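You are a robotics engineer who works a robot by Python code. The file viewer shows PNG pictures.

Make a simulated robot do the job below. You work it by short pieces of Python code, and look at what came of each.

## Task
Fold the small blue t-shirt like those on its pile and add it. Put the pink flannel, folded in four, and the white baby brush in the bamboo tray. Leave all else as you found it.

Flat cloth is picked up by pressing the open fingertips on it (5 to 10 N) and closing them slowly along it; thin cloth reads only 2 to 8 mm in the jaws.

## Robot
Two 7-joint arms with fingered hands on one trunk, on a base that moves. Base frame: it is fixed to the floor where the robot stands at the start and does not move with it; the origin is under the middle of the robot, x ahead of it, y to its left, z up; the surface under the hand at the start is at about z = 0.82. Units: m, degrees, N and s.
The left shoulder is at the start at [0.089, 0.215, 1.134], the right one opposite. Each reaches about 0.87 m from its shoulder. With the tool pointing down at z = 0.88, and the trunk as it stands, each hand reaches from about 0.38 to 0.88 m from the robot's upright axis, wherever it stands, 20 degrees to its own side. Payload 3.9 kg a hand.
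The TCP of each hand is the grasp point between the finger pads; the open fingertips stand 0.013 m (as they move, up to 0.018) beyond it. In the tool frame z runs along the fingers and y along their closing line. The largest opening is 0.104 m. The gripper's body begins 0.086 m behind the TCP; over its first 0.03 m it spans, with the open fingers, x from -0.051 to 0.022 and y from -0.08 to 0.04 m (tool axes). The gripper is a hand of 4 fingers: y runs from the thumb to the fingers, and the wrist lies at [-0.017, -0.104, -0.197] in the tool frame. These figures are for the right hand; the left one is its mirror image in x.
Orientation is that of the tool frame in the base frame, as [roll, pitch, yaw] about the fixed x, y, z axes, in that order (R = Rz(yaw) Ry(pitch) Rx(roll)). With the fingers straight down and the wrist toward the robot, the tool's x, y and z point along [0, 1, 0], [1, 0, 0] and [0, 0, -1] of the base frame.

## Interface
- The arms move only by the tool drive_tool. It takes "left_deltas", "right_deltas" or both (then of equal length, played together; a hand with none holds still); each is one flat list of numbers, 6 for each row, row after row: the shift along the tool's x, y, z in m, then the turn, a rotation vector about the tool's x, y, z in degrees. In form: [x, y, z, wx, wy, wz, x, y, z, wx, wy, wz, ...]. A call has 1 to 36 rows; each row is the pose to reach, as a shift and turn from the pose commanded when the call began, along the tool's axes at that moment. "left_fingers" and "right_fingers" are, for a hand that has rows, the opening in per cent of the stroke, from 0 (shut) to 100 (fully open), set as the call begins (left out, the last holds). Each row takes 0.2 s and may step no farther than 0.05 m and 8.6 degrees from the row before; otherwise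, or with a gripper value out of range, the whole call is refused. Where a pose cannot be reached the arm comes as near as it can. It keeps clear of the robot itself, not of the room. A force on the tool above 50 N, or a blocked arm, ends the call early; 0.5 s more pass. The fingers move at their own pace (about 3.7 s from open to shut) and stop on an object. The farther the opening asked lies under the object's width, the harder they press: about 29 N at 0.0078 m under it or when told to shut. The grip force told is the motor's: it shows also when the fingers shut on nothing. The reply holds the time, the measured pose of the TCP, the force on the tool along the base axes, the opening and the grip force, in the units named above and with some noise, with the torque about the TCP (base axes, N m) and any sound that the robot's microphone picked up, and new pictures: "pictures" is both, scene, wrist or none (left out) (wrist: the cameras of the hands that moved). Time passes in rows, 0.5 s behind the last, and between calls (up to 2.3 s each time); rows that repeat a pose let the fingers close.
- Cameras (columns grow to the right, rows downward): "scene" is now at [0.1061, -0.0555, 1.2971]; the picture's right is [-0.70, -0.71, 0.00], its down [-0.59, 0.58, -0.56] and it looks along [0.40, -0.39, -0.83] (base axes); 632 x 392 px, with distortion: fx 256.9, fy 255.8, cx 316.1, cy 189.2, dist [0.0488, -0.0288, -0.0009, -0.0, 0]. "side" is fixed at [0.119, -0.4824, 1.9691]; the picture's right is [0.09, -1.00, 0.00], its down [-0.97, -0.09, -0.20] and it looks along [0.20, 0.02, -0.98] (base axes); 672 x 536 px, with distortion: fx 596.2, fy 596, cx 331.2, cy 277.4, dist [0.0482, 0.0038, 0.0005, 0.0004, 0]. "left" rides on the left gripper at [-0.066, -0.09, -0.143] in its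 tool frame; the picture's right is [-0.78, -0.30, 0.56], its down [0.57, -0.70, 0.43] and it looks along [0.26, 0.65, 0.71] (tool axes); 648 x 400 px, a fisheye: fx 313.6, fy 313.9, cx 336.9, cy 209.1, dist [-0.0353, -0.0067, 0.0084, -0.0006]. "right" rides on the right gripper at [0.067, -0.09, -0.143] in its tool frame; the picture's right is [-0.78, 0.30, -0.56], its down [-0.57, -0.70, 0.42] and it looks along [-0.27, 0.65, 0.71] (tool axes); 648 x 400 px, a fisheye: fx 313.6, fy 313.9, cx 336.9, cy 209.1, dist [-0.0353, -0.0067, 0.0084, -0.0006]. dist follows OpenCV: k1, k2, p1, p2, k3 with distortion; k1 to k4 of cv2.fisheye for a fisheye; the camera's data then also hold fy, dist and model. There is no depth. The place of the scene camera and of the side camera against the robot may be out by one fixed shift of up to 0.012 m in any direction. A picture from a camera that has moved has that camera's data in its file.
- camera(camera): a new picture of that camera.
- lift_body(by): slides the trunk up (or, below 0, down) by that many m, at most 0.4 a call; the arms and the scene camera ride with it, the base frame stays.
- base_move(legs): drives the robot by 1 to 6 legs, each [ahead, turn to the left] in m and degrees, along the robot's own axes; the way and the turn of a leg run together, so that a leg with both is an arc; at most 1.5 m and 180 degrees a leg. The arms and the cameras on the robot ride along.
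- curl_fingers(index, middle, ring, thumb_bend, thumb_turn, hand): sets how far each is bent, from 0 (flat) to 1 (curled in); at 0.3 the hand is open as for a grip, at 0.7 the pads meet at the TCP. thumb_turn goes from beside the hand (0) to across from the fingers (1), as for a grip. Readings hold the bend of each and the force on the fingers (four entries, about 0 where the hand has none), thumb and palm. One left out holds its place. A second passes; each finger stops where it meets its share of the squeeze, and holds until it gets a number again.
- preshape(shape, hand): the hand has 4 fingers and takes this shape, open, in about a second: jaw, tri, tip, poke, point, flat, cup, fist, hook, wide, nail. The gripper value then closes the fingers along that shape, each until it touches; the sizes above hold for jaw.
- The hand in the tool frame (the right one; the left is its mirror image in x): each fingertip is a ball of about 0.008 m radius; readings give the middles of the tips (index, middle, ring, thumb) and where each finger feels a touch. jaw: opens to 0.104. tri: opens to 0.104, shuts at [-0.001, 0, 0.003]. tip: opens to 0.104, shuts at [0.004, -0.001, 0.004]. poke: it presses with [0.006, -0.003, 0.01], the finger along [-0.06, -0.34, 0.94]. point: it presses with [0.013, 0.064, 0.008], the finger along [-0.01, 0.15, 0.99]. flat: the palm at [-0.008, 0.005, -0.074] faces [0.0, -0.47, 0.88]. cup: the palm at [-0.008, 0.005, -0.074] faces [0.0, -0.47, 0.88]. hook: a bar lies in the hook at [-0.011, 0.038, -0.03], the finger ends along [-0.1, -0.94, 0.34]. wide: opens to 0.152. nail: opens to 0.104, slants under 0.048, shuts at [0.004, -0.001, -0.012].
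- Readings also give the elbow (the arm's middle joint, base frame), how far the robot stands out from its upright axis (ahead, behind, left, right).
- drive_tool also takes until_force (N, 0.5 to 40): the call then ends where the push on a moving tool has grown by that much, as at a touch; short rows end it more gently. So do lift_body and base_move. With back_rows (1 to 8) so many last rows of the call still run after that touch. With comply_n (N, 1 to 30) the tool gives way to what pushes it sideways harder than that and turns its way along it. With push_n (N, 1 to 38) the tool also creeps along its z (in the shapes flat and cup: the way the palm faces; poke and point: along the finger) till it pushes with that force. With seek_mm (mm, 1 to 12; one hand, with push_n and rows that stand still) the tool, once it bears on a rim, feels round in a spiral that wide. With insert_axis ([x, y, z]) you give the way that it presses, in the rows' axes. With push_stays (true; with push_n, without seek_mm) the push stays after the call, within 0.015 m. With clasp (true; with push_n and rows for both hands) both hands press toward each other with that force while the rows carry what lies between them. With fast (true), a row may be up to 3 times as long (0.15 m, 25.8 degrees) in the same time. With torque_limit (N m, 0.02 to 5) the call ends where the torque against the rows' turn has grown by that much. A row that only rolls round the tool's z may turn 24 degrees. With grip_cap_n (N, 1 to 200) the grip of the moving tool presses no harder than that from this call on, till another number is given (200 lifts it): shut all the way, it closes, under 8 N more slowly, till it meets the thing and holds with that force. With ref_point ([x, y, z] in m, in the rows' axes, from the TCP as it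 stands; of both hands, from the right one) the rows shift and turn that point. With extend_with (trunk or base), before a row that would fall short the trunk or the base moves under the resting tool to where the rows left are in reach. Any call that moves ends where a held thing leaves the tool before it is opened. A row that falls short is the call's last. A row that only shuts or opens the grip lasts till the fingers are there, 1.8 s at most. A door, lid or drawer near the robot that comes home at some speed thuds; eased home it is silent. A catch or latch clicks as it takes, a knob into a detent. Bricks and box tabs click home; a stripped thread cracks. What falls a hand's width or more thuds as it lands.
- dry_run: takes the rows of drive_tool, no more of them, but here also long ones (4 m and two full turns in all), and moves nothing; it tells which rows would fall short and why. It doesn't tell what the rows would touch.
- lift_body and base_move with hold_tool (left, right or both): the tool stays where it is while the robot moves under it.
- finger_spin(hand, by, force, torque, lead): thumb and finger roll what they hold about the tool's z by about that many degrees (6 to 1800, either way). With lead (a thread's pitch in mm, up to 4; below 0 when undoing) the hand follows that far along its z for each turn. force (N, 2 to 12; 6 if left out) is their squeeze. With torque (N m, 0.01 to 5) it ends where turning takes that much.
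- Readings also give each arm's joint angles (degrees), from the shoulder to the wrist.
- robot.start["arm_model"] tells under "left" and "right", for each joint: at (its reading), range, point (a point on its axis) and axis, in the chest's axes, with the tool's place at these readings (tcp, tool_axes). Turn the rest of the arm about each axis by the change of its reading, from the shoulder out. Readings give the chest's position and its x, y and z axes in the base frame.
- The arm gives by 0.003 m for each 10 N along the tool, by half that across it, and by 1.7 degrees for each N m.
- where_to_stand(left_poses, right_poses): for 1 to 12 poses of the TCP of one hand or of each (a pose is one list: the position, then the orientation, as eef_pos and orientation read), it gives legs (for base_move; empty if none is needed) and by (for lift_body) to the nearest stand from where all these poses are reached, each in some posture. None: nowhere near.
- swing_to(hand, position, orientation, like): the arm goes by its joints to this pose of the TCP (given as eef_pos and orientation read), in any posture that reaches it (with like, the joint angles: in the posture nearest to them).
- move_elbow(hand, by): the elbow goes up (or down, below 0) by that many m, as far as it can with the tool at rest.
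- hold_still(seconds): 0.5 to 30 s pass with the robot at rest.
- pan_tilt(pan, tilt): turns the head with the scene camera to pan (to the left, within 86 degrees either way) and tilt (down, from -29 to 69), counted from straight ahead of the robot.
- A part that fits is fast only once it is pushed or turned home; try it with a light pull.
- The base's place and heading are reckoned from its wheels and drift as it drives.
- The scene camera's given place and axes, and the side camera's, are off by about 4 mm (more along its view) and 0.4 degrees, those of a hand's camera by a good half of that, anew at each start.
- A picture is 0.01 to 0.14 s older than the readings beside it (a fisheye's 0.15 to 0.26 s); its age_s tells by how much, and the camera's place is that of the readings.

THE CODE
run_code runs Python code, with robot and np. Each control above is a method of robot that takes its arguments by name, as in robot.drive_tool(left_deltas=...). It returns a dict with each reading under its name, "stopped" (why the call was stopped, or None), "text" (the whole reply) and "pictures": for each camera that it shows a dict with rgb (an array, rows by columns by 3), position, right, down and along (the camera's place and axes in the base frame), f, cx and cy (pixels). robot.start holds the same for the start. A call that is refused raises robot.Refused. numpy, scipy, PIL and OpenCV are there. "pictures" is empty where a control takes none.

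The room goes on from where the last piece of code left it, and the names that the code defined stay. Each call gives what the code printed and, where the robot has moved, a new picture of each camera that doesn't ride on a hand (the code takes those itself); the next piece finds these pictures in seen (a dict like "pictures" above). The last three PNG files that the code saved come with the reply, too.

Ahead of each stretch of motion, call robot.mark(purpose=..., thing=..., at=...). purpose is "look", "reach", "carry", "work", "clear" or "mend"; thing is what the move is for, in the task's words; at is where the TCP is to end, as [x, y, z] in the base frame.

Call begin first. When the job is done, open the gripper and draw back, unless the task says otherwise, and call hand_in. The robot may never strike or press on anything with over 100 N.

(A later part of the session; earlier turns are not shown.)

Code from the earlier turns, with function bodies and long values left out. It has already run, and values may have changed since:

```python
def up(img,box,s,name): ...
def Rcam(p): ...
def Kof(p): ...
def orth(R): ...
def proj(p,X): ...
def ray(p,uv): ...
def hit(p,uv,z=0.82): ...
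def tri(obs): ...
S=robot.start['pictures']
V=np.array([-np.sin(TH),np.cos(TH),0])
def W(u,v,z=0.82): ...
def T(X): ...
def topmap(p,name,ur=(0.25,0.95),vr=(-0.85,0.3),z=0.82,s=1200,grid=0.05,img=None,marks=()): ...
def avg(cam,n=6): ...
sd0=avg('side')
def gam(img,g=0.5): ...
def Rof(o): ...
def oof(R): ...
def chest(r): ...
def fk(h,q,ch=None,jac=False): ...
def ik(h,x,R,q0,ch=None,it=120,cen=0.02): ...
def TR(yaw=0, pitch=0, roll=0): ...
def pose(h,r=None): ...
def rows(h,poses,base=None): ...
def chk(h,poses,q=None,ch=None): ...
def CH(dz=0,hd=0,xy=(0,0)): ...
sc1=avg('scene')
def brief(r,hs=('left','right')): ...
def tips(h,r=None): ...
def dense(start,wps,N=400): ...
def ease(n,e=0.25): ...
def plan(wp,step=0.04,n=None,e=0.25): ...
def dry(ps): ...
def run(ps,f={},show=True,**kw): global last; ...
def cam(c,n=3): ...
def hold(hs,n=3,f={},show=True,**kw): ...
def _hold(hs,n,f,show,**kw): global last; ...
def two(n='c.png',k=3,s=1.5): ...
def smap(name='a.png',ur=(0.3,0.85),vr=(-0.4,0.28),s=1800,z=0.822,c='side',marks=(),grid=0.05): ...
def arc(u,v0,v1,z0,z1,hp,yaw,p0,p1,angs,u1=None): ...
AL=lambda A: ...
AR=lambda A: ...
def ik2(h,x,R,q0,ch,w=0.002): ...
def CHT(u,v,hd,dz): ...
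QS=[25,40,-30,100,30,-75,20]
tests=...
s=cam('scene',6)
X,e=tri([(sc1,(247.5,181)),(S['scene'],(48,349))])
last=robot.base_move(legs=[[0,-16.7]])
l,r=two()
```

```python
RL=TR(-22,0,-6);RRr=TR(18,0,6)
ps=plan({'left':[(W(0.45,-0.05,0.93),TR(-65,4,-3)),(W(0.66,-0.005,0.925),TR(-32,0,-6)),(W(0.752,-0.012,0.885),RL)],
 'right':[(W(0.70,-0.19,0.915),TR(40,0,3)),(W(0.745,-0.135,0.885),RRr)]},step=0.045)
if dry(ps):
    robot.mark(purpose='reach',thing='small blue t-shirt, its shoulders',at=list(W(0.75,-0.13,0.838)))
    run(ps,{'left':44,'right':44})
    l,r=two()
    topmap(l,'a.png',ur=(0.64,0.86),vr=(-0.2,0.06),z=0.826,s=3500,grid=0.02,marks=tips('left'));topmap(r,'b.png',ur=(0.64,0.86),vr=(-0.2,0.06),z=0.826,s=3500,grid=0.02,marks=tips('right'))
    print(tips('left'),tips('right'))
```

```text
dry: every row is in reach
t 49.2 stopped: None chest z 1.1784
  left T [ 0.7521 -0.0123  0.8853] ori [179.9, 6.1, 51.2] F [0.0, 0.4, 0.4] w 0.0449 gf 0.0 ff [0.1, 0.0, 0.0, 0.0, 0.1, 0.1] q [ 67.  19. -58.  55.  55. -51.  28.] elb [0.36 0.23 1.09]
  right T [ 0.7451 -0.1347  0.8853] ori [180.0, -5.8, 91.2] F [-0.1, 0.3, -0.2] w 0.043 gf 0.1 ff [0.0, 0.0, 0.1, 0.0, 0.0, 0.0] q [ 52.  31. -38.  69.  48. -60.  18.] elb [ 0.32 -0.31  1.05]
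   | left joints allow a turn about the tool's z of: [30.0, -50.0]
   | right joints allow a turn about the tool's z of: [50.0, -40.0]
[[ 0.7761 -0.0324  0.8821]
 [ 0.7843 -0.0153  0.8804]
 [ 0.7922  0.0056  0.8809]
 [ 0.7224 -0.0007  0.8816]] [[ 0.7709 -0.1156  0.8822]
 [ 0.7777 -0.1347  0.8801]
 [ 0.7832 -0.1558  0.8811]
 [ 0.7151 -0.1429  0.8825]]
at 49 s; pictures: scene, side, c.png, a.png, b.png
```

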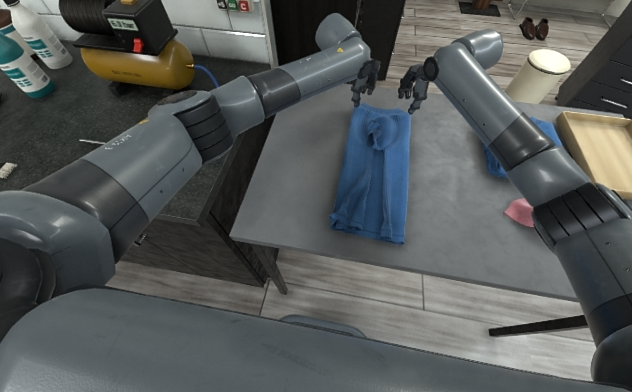

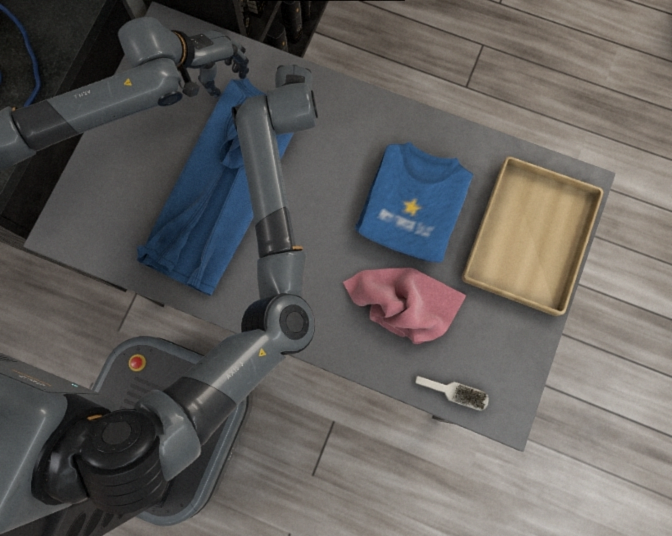

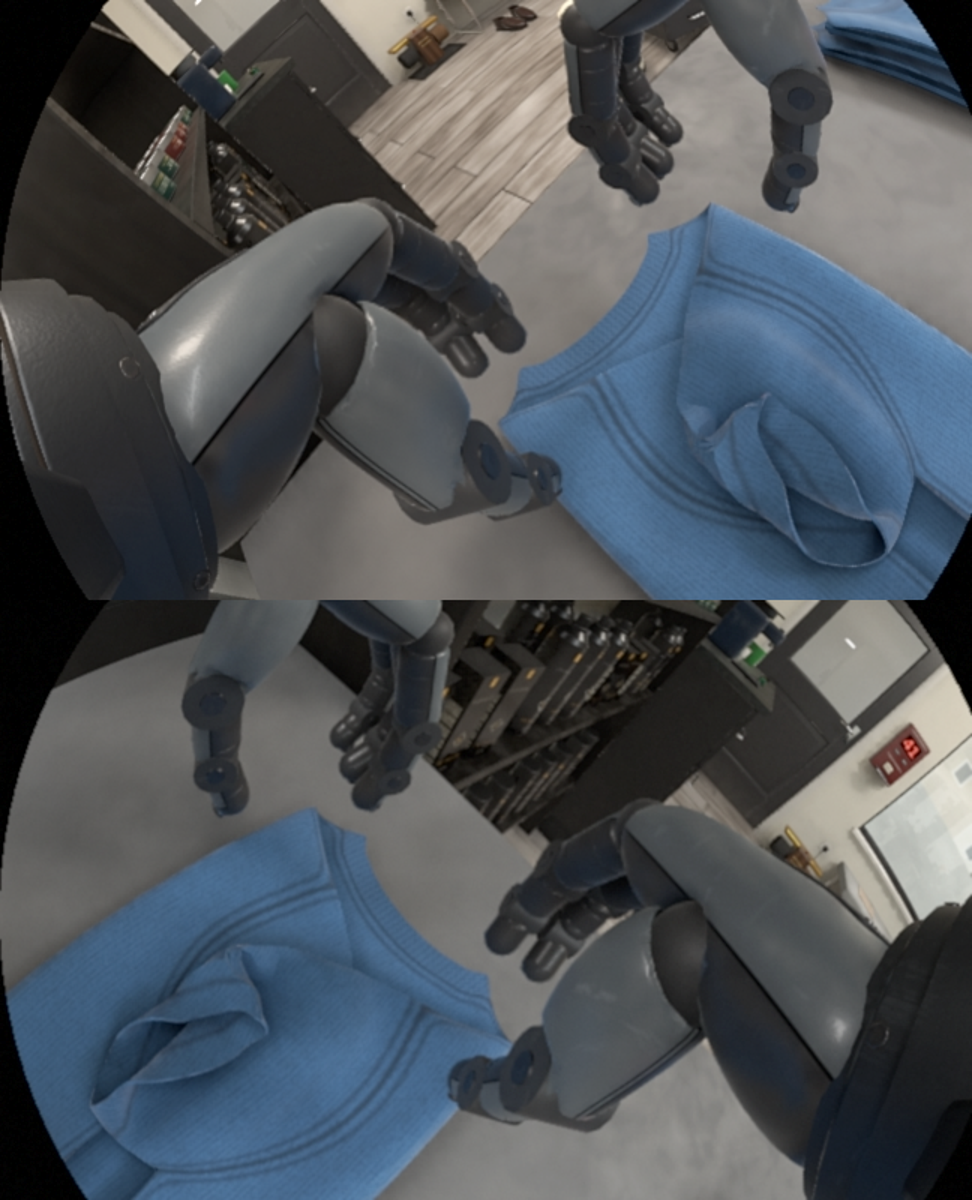

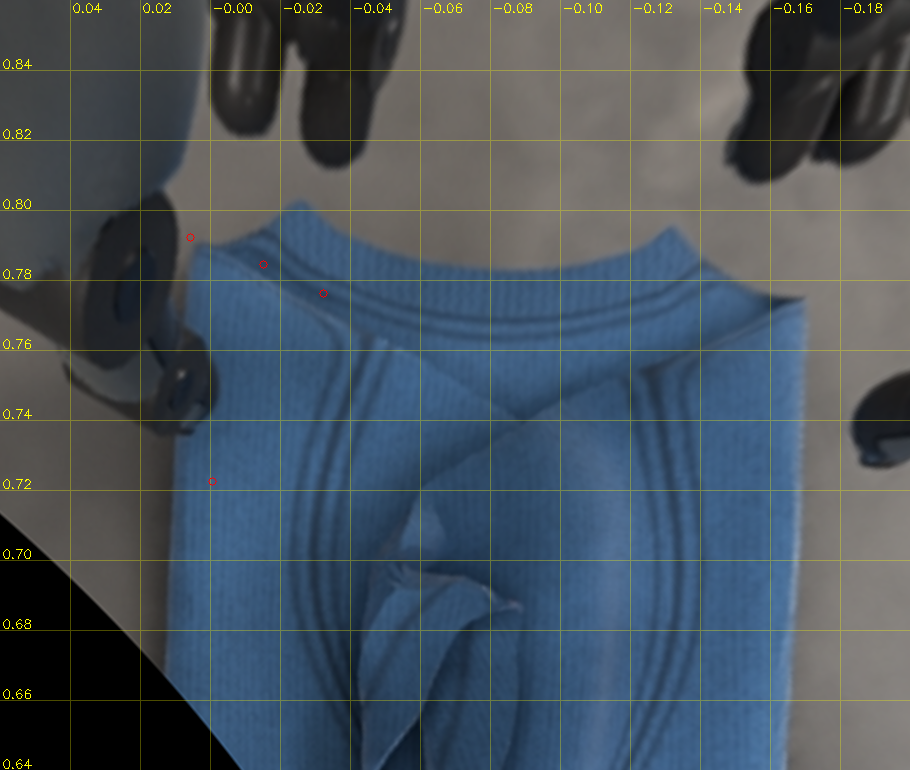

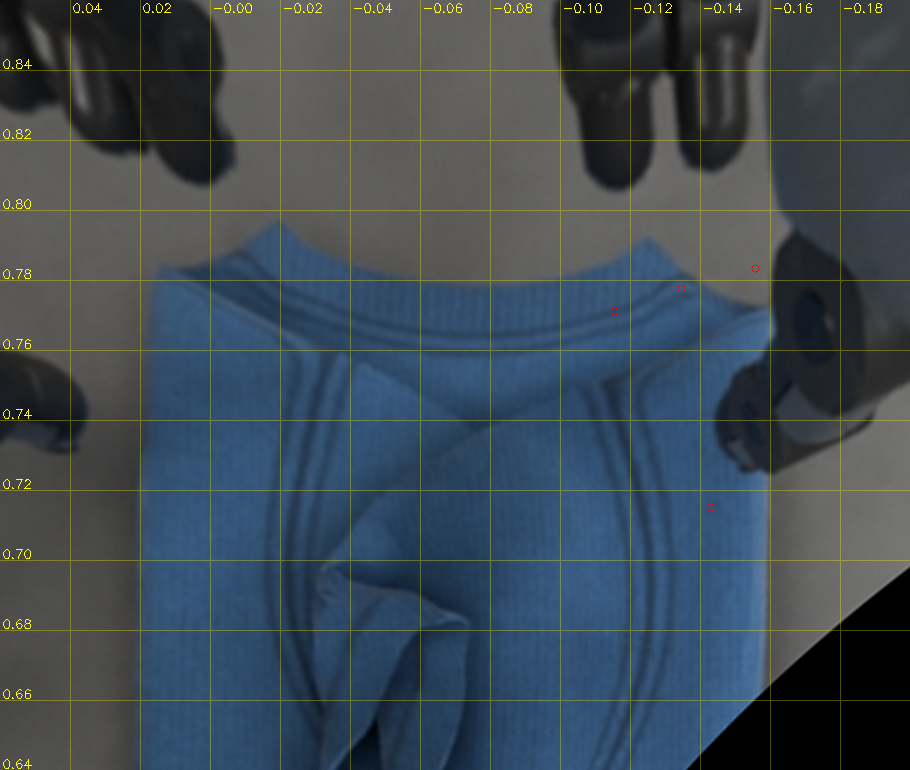

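```python
ps=plan({'left':[(W(0.753,-0.018,0.86),RL),(W(0.753,-0.018,0.840),RL)],'right':[(W(0.743,-0.134,0.86),RRr),(W(0.743,-0.134,0.839),RRr)]},step=0.018)
run(ps)
hold(('left','right'),7,push_n=8)
robot.mark(purpose='work',thing='small blue t-shirt, pinch its shoulders',at=list(pose('right')[0]))
hold(('left','right'),9,{'left':0,'right':0},push_n=8)
for h in('left','right'): print(last[h+'_fingertips'])
l,r=two()
smap('a.png',ur=(0.3,0.85),vr=(-0.25,0.15),s=2000)
```

```text
t 50.4 stopped: None chest z 1.1785
  left T [ 0.7535 -0.0177  0.8395] ori [179.9, 6.1, 51.1] F [0.3, -0.3, 0.7] w 0.0449 gf 0.0 ff [0.0, 0.1, 0.0, 0.0, 0.0, 0.0] q [ 66.  14. -60.  46.  55. -46.  25.] elb [0.36 0.21 1.08]
  right T [ 0.7432 -0.1346  0.8385] ori [180.0, -5.9, 91.2] F [-0.1, 0.3, -0.4] w 0.043 gf 0.0 ff [0.0, 0.0, 0.0, 0.0, 0.0, 0.0] q [ 49.  28. -40.  65.  47. -55.  16.] elb [ 0.32 -0.31  1.03]
   | left joints allow a turn about the tool's z of: [10.0, -50.0]
   | right joints allow a turn about the tool's z of: [50.0, -40.0]
t 52.4 stopped: None chest z 1.1787
  left T [ 0.7518 -0.0188  0.8378] ori [179.9, 5.9, 51.1] F [1.7, 0.5, 8.3] w 0.0435 gf 0.1 ff [0.0, 0.0, 0.0, 0.0, 0.0, 0.1] q [ 66.  14. -60.  45.  55. -46.  24.] elb [0.36 0.21 1.08]
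  right T [ 0.7425 -0.1333  0.8348] ori [179.9, -5.7, 91.2] F [0.2, -0.6, 7.5] w 0.046 gf 0.1 ff [0.1, 0.0, 0.1, 0.0, 0.1, 0.0] q [ 50.  28. -40.  64.  47. -54.  16.] elb [ 0.32 -0.3   1.03]
   | left_mean force: [0.88, 0.57, 6.07]
   | right_mean force: [0.2, -0.52, 5.75]
   | left joints allow a turn about the tool's z of: [10.0, -40.0]
   | right joints allow a turn about the tool's z of: [50.0, -40.0]
t 56.6 stopped: None chest z 1.1786
  left T [ 0.7511 -0.0205  0.8374] ori [179.7, 6.1, 51.1] F [-1.8, -0.5, 8.4] w 0.0 gf 29.2 ff [0.1, 0.1, 0.0, 0.0, 0.0, 0.1] q [ 66.  13. -60.  45.  55. -45.  24.] elb [0.36 0.21 1.08]
  right T [ 0.7418 -0.1317  0.8354] ori [179.7, -5.8, 91.3] F [-0.9, 1.6, 7.1] w 0.0 gf 29.1 ff [0.0, 0.0, 0.0, 0.0, 0.0, 0.0] q [ 49.  28. -40.  64.  47. -54.  16.] elb [ 0.32 -0.3   1.03]
   | left_mean force: [-1.75, -0.65, 7.76]
   | right_mean force: [-1.18, 1.48, 7.94]
   | left joints allow a turn about the tool's z of: [10.0, -40.0]
   | right joints allow a turn about the tool's z of: [50.0, -40.0]
[[-0.0076, 0.0021, 0.0036], [0.0109, 0.0047, 0.004], [0.0287, 0.0008, 0.0011], [-0.0008, -0.0147, 0.003]]
[[0.0074, 0.0014, 0.004], [-0.0108, 0.002, 0.004], [-0.0292, 0.0005, 0.0007], [-0.0006, -0.0126, 0.0035]]
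at 57 s; pictures: scene, side, c.png, a.png
```

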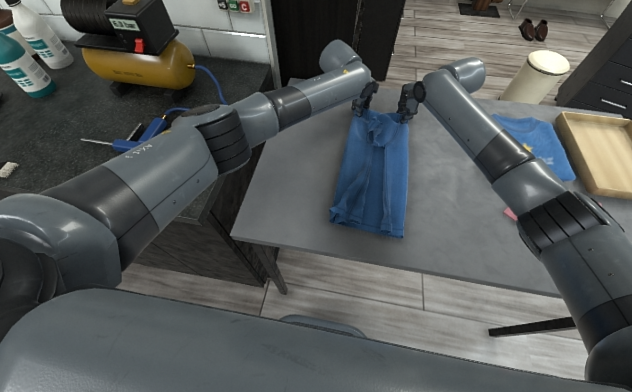

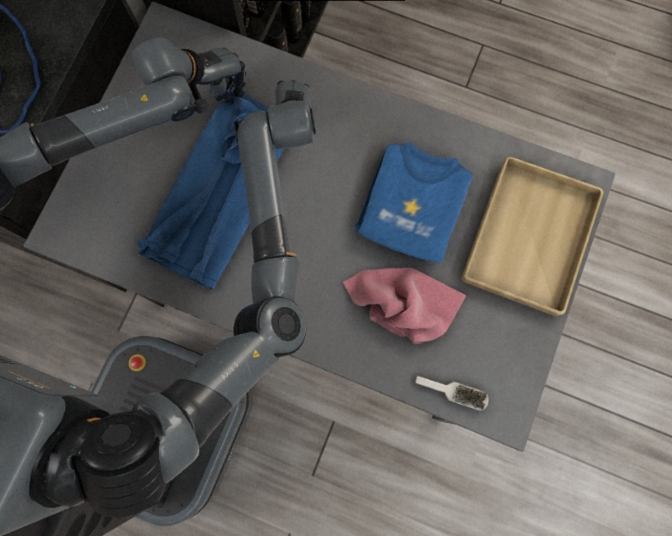

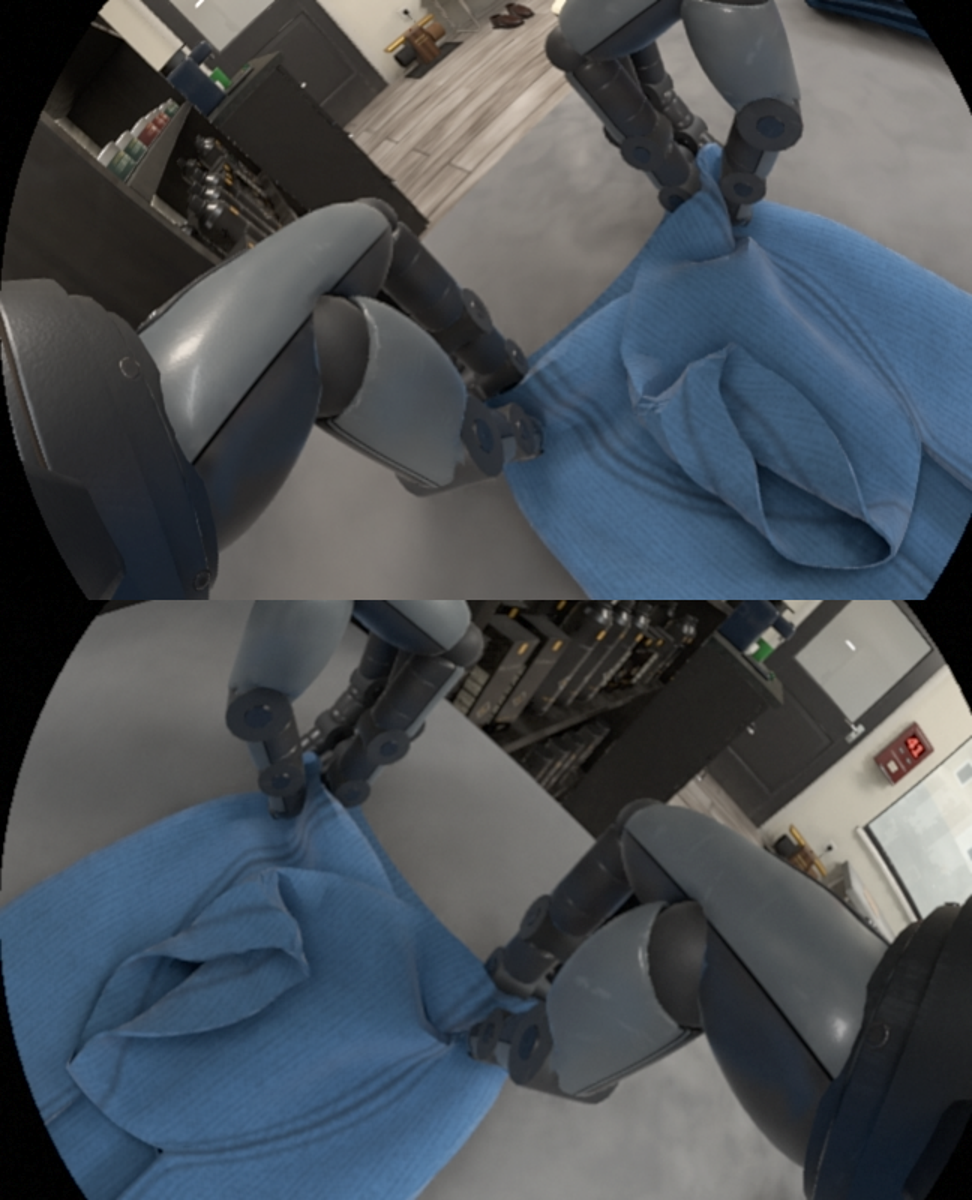

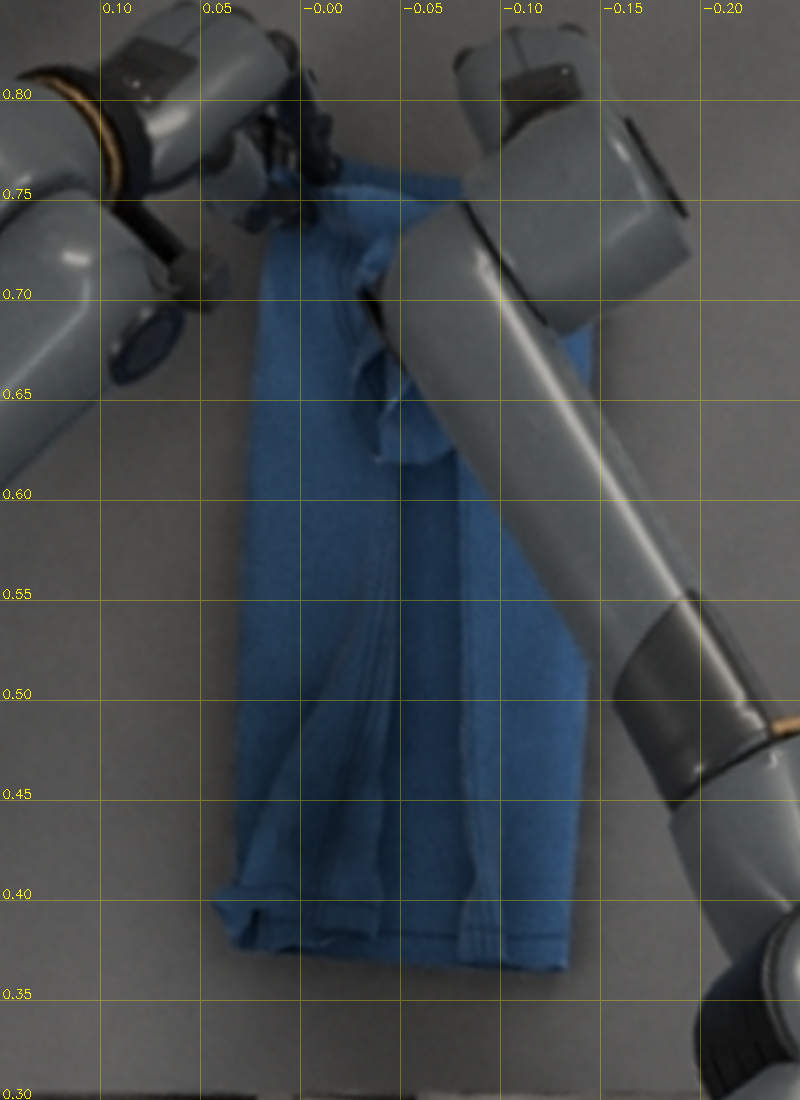

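```python
cmd={}
def half(pts):
    o={'left':[],'right':[]}
    for u,z,p in pts:
        k=(0.746-u)/(0.746-0.423); sp=min(1,k*4)*0.004
        o['left'].append((W(u+0.0045,-0.0205+0.013*k+sp,z+0.001),TR(-22,p,-6)));o['right'].append((W(u-0.0045,-0.1317+0.013*k-sp,z-0.001),TR(18,p,6)))
    return o
P1=[(0.732,0.875,0),(0.69,0.925,0),(0.64,0.962,0),(0.585,0.982,0),(0.55,0.974,0)]
P2=[(0.515,0.95,0),(0.475,0.915,0),(0.44,0.88,0),(0.425,0.86,0)]
ok=dry(plan(half(P1+P2),step=0.03))
robot.mark(purpose='work',thing='small blue t-shirt, fold in half',at=list(half(P2)['right'][-1][0]))
if ok:
    run(plan(half(P1),step=0.028))
    l,r=two();s=cam('scene',4);up(gam(s['rgb'],0.8),(280,60,480,260),5,'b.png')
```

```text
dry: every row is in reach
t 59.5 stopped: None chest z 1.1778
  left T [ 0.5562 -0.008   0.97  ] ori [-179.7, 6.1, 51.6] F [-0.8, -2.5, 0.2] w 0.0 gf 29.4 ff [0.1, 0.0, 0.0, 0.0, 0.0, 0.0] q [ 52.  42. -52. 117.  43. -77.  56.] elb [0.31 0.36 1.07]
  right T [ 0.5469 -0.1286  0.9678] ori [-179.6, -6.1, 91.0] F [1.0, 2.5, -0.4] w 0.0 gf 28.6 ff [0.1, 0.1, 0.0, 0.1, 0.1, 0.0] q [ 28.  47. -27. 126.  44. -82.  40.] elb [ 0.23 -0.41  1.02]
   | left joints allow a turn about the tool's z of: [210.0, -80.0]
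   | right joints allow a turn about the tool's z of: [60.0, -210.0]
at 60 s; pictures: scene, side, c.png, b.png
```

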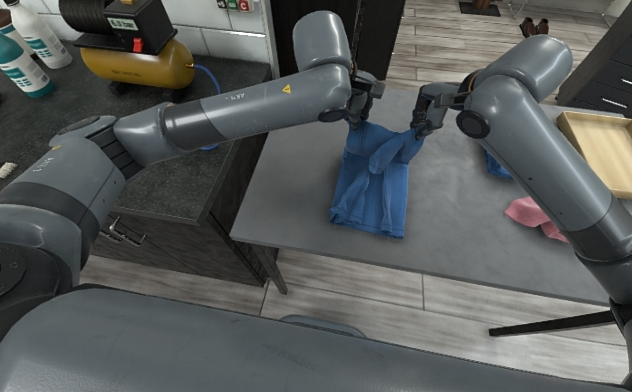

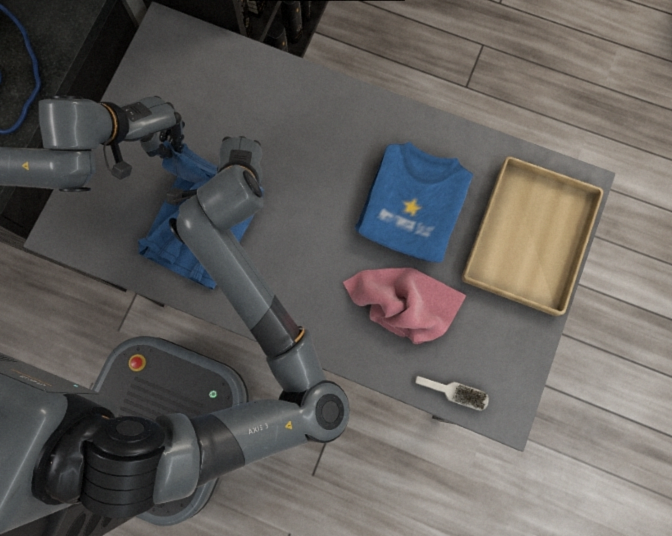

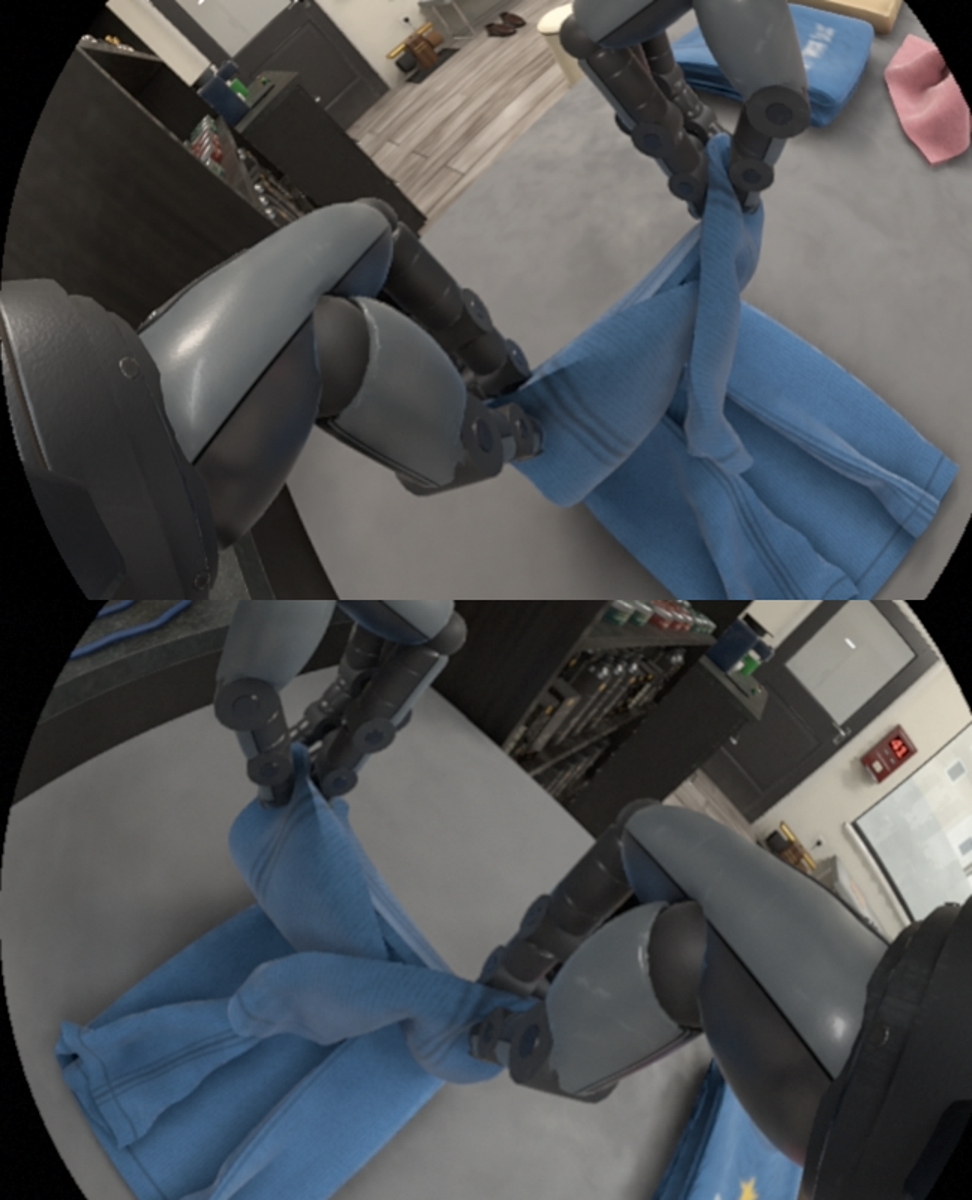

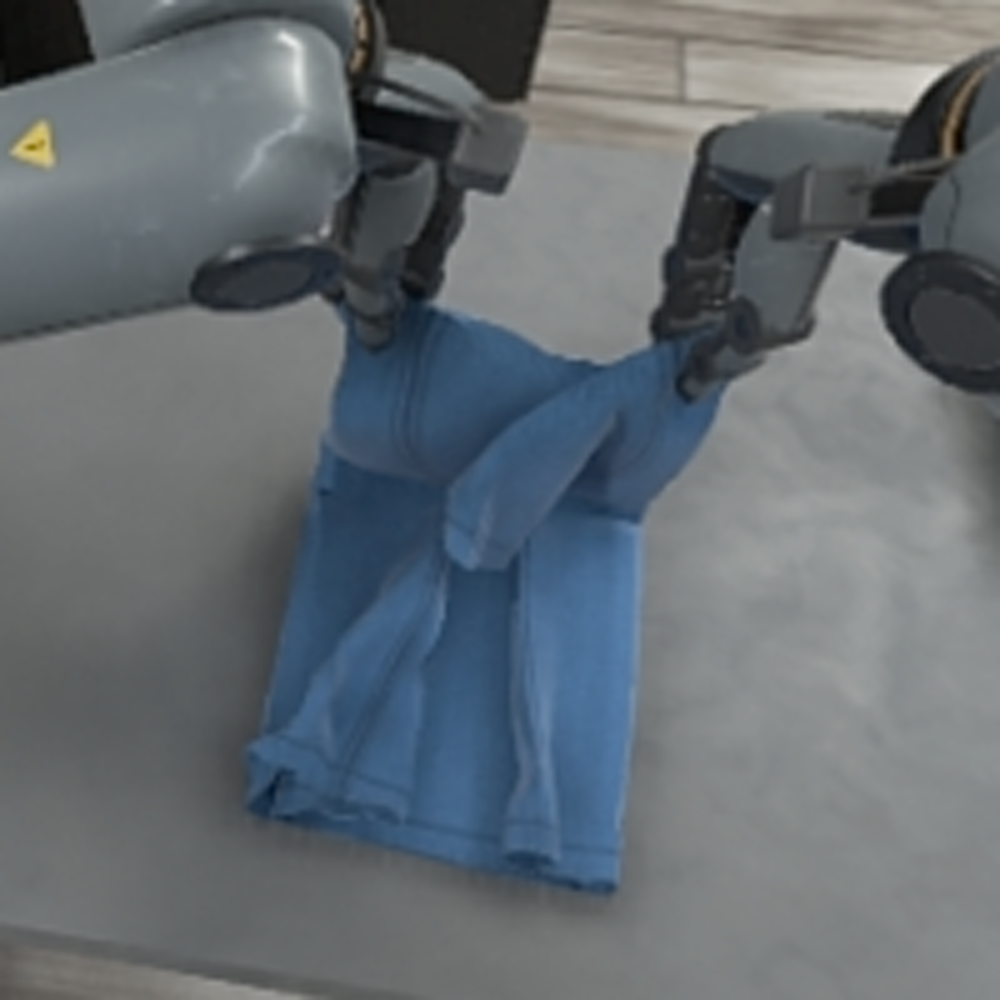

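```python
w=half(P2)
for h,sg in(('left',-1),('right',1)): w[h]=[(x+V*sg*0.0015,R) for x,R in w[h]]
run(plan(w,step=0.026))
l,r=two();smap('a.png',ur=(0.28,0.66),vr=(-0.25,0.15),s=2600,z=0.83);s=cam('scene',4);up(gam(s['rgb'],0.8),(280,100,480,300),5,'b.png')
```

```text
t 62.6 stopped: None chest z 1.1792
  left T [ 0.4303 -0.0048  0.8569] ori [-179.7, 6.1, 51.7] F [-0.5, -1.9, 1.1] w 0.0 gf 28.9 ff [0.0, 0.0, 0.0, 0.1, 0.0, 0.0] q [ 33.  46. -66. 132.  17. -74.  67.] elb [0.24 0.4  1.01]
  right T [ 0.4215 -0.1223  0.8545] ori [-179.7, -6.2, 91.1] F [1.3, 1.5, 0.7] w 0.0 gf 29.0 ff [0.1, 0.0, 0.0, 0.0, 0.0, 0.0] q [  0.  51. -36. 141.  19. -70.  45.] elb [ 0.1  -0.44  0.98]
   | left joints allow a turn about the tool's z of: [240.0, -50.0]
   | right joints allow a turn about the tool's z of: [50.0, -240.0]
at 65 s; pictures: scene, side, c.png, a.png, b.png
```

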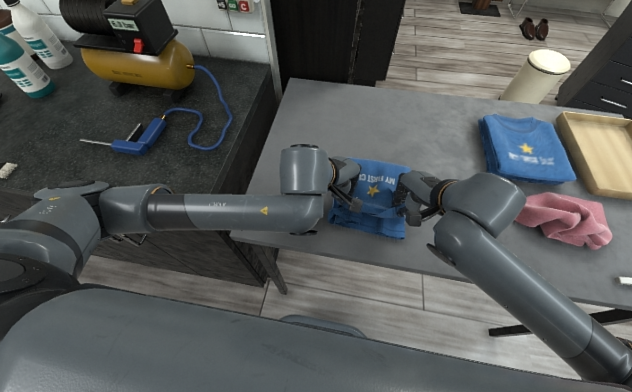

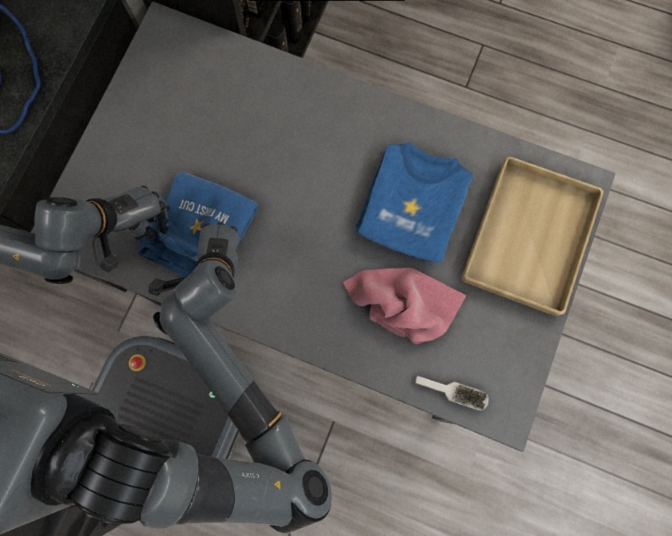

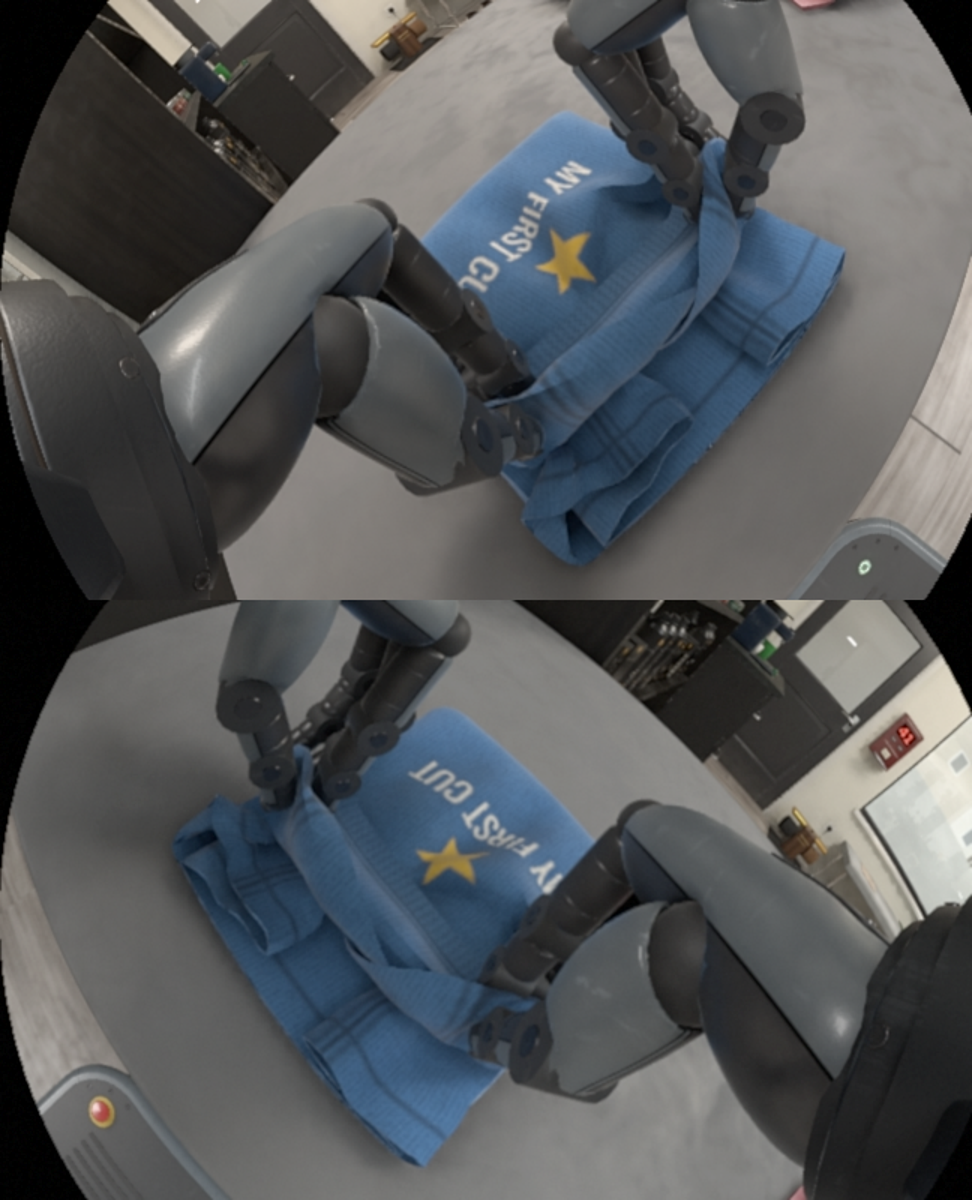

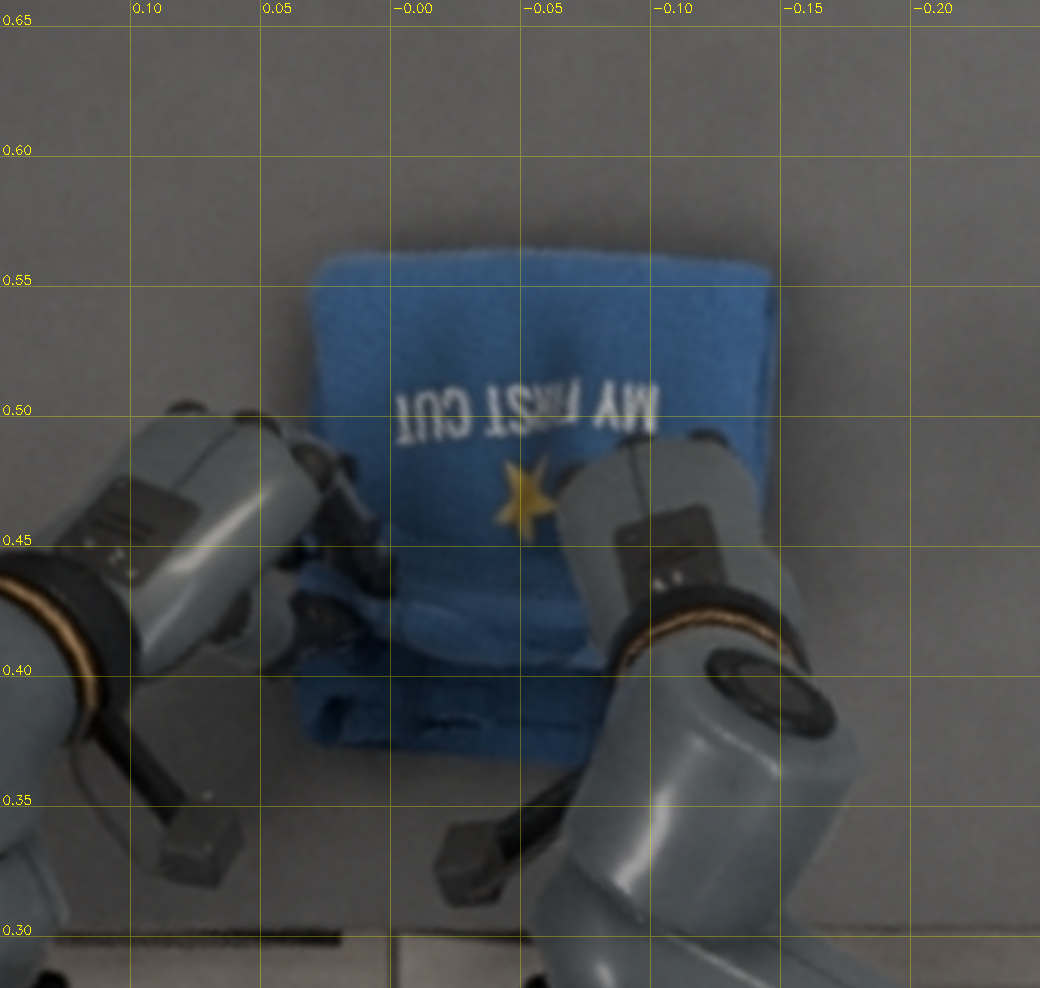

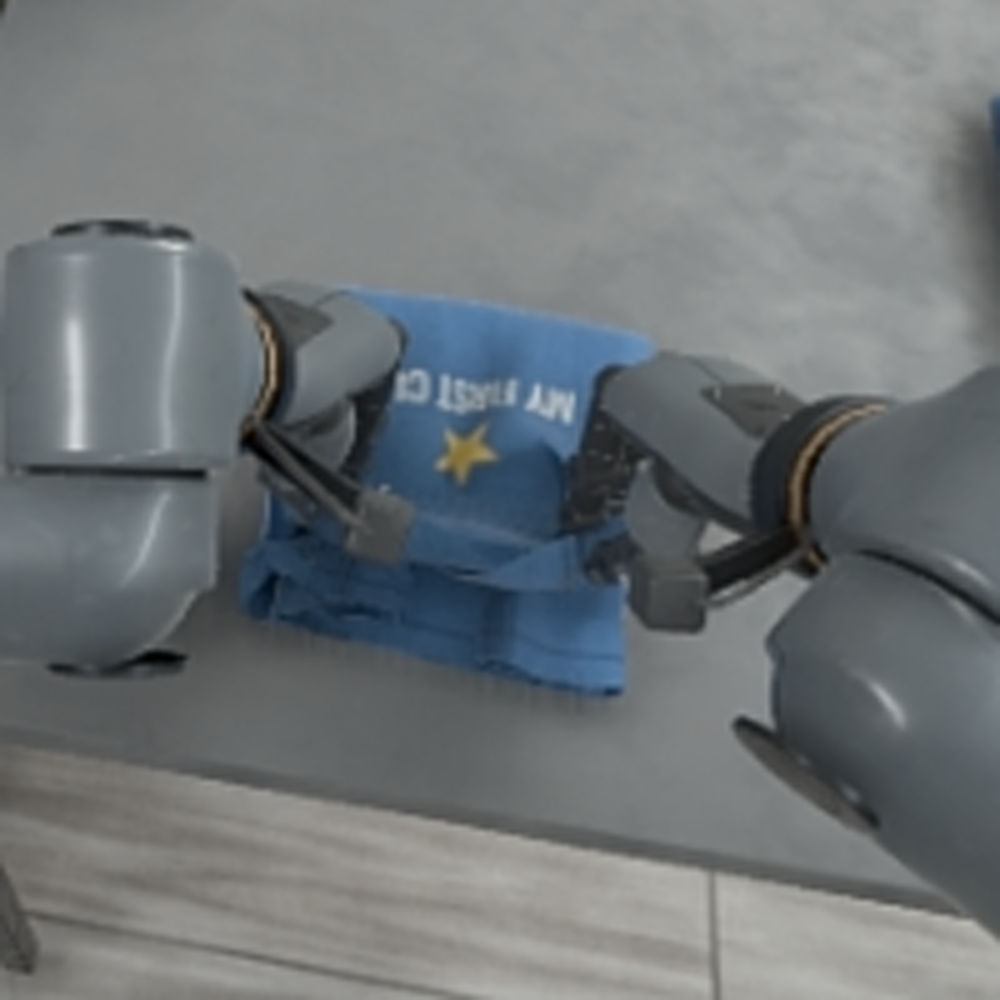

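```python
robot.mark(purpose='clear',thing='small blue t-shirt, its shoulders',at=list(W(0.47,-0.15,0.93)))
hold(('left','right'),2,{'left':24,'right':24},show=False)
ps=plan({'left':[(W(0.426,0.0,0.885),TR(-22,0,-6)),(W(0.44,0.05,0.925),TR(-25,0,-4)),(W(0.47,0.11,0.94),TR(-30,0,0))],
 'right':[(W(0.42,-0.127,0.883),TR(20,0,6)),(W(0.45,-0.16,0.925),TR(35,0,4)),(W(0.50,-0.19,0.94),TR(60,0,0))]},step=0.04)
if dry(ps): run(ps)
l,r=two();smap('a.png',ur=(0.28,0.66),vr=(-0.25,0.15),s=2600,z=0.83);s=cam('scene',4);up(gam(s['rgb'],0.8),(280,100,480,300),5,'b.png')
```

```text
dry: every row is in reach
t 68.6 stopped: None chest z 1.1785
  left T [0.4718 0.1107 0.9363] ori [-179.9, 0.0, 43.4] F [0.1, -0.3, 0.3] w 0.0274 gf 0.0 ff [0.0, 0.0, 0.1, 0.0, 0.0, 0.1] q [ 33.  69. -46. 140.  44. -66.  47.] elb [0.2  0.47 1.1 ]
  right T [ 0.502  -0.1913  0.9354] ori [179.9, -0.5, 133.4] F [0.1, -0.3, -0.1] w 0.0246 gf 0.1 ff [0.0, 0.0, 0.1, 0.1, 0.0, 0.1] q [ 17.  57. -14. 125.  76. -75. -15.] elb [ 0.17 -0.46  1.03]
   | left joints allow a turn about the tool's z of: [220.0, -110.0]
   | right joints allow a turn about the tool's z of: [100.0, -180.0]
at 69 s; pictures: scene, side, c.png, a.png, b.png
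```

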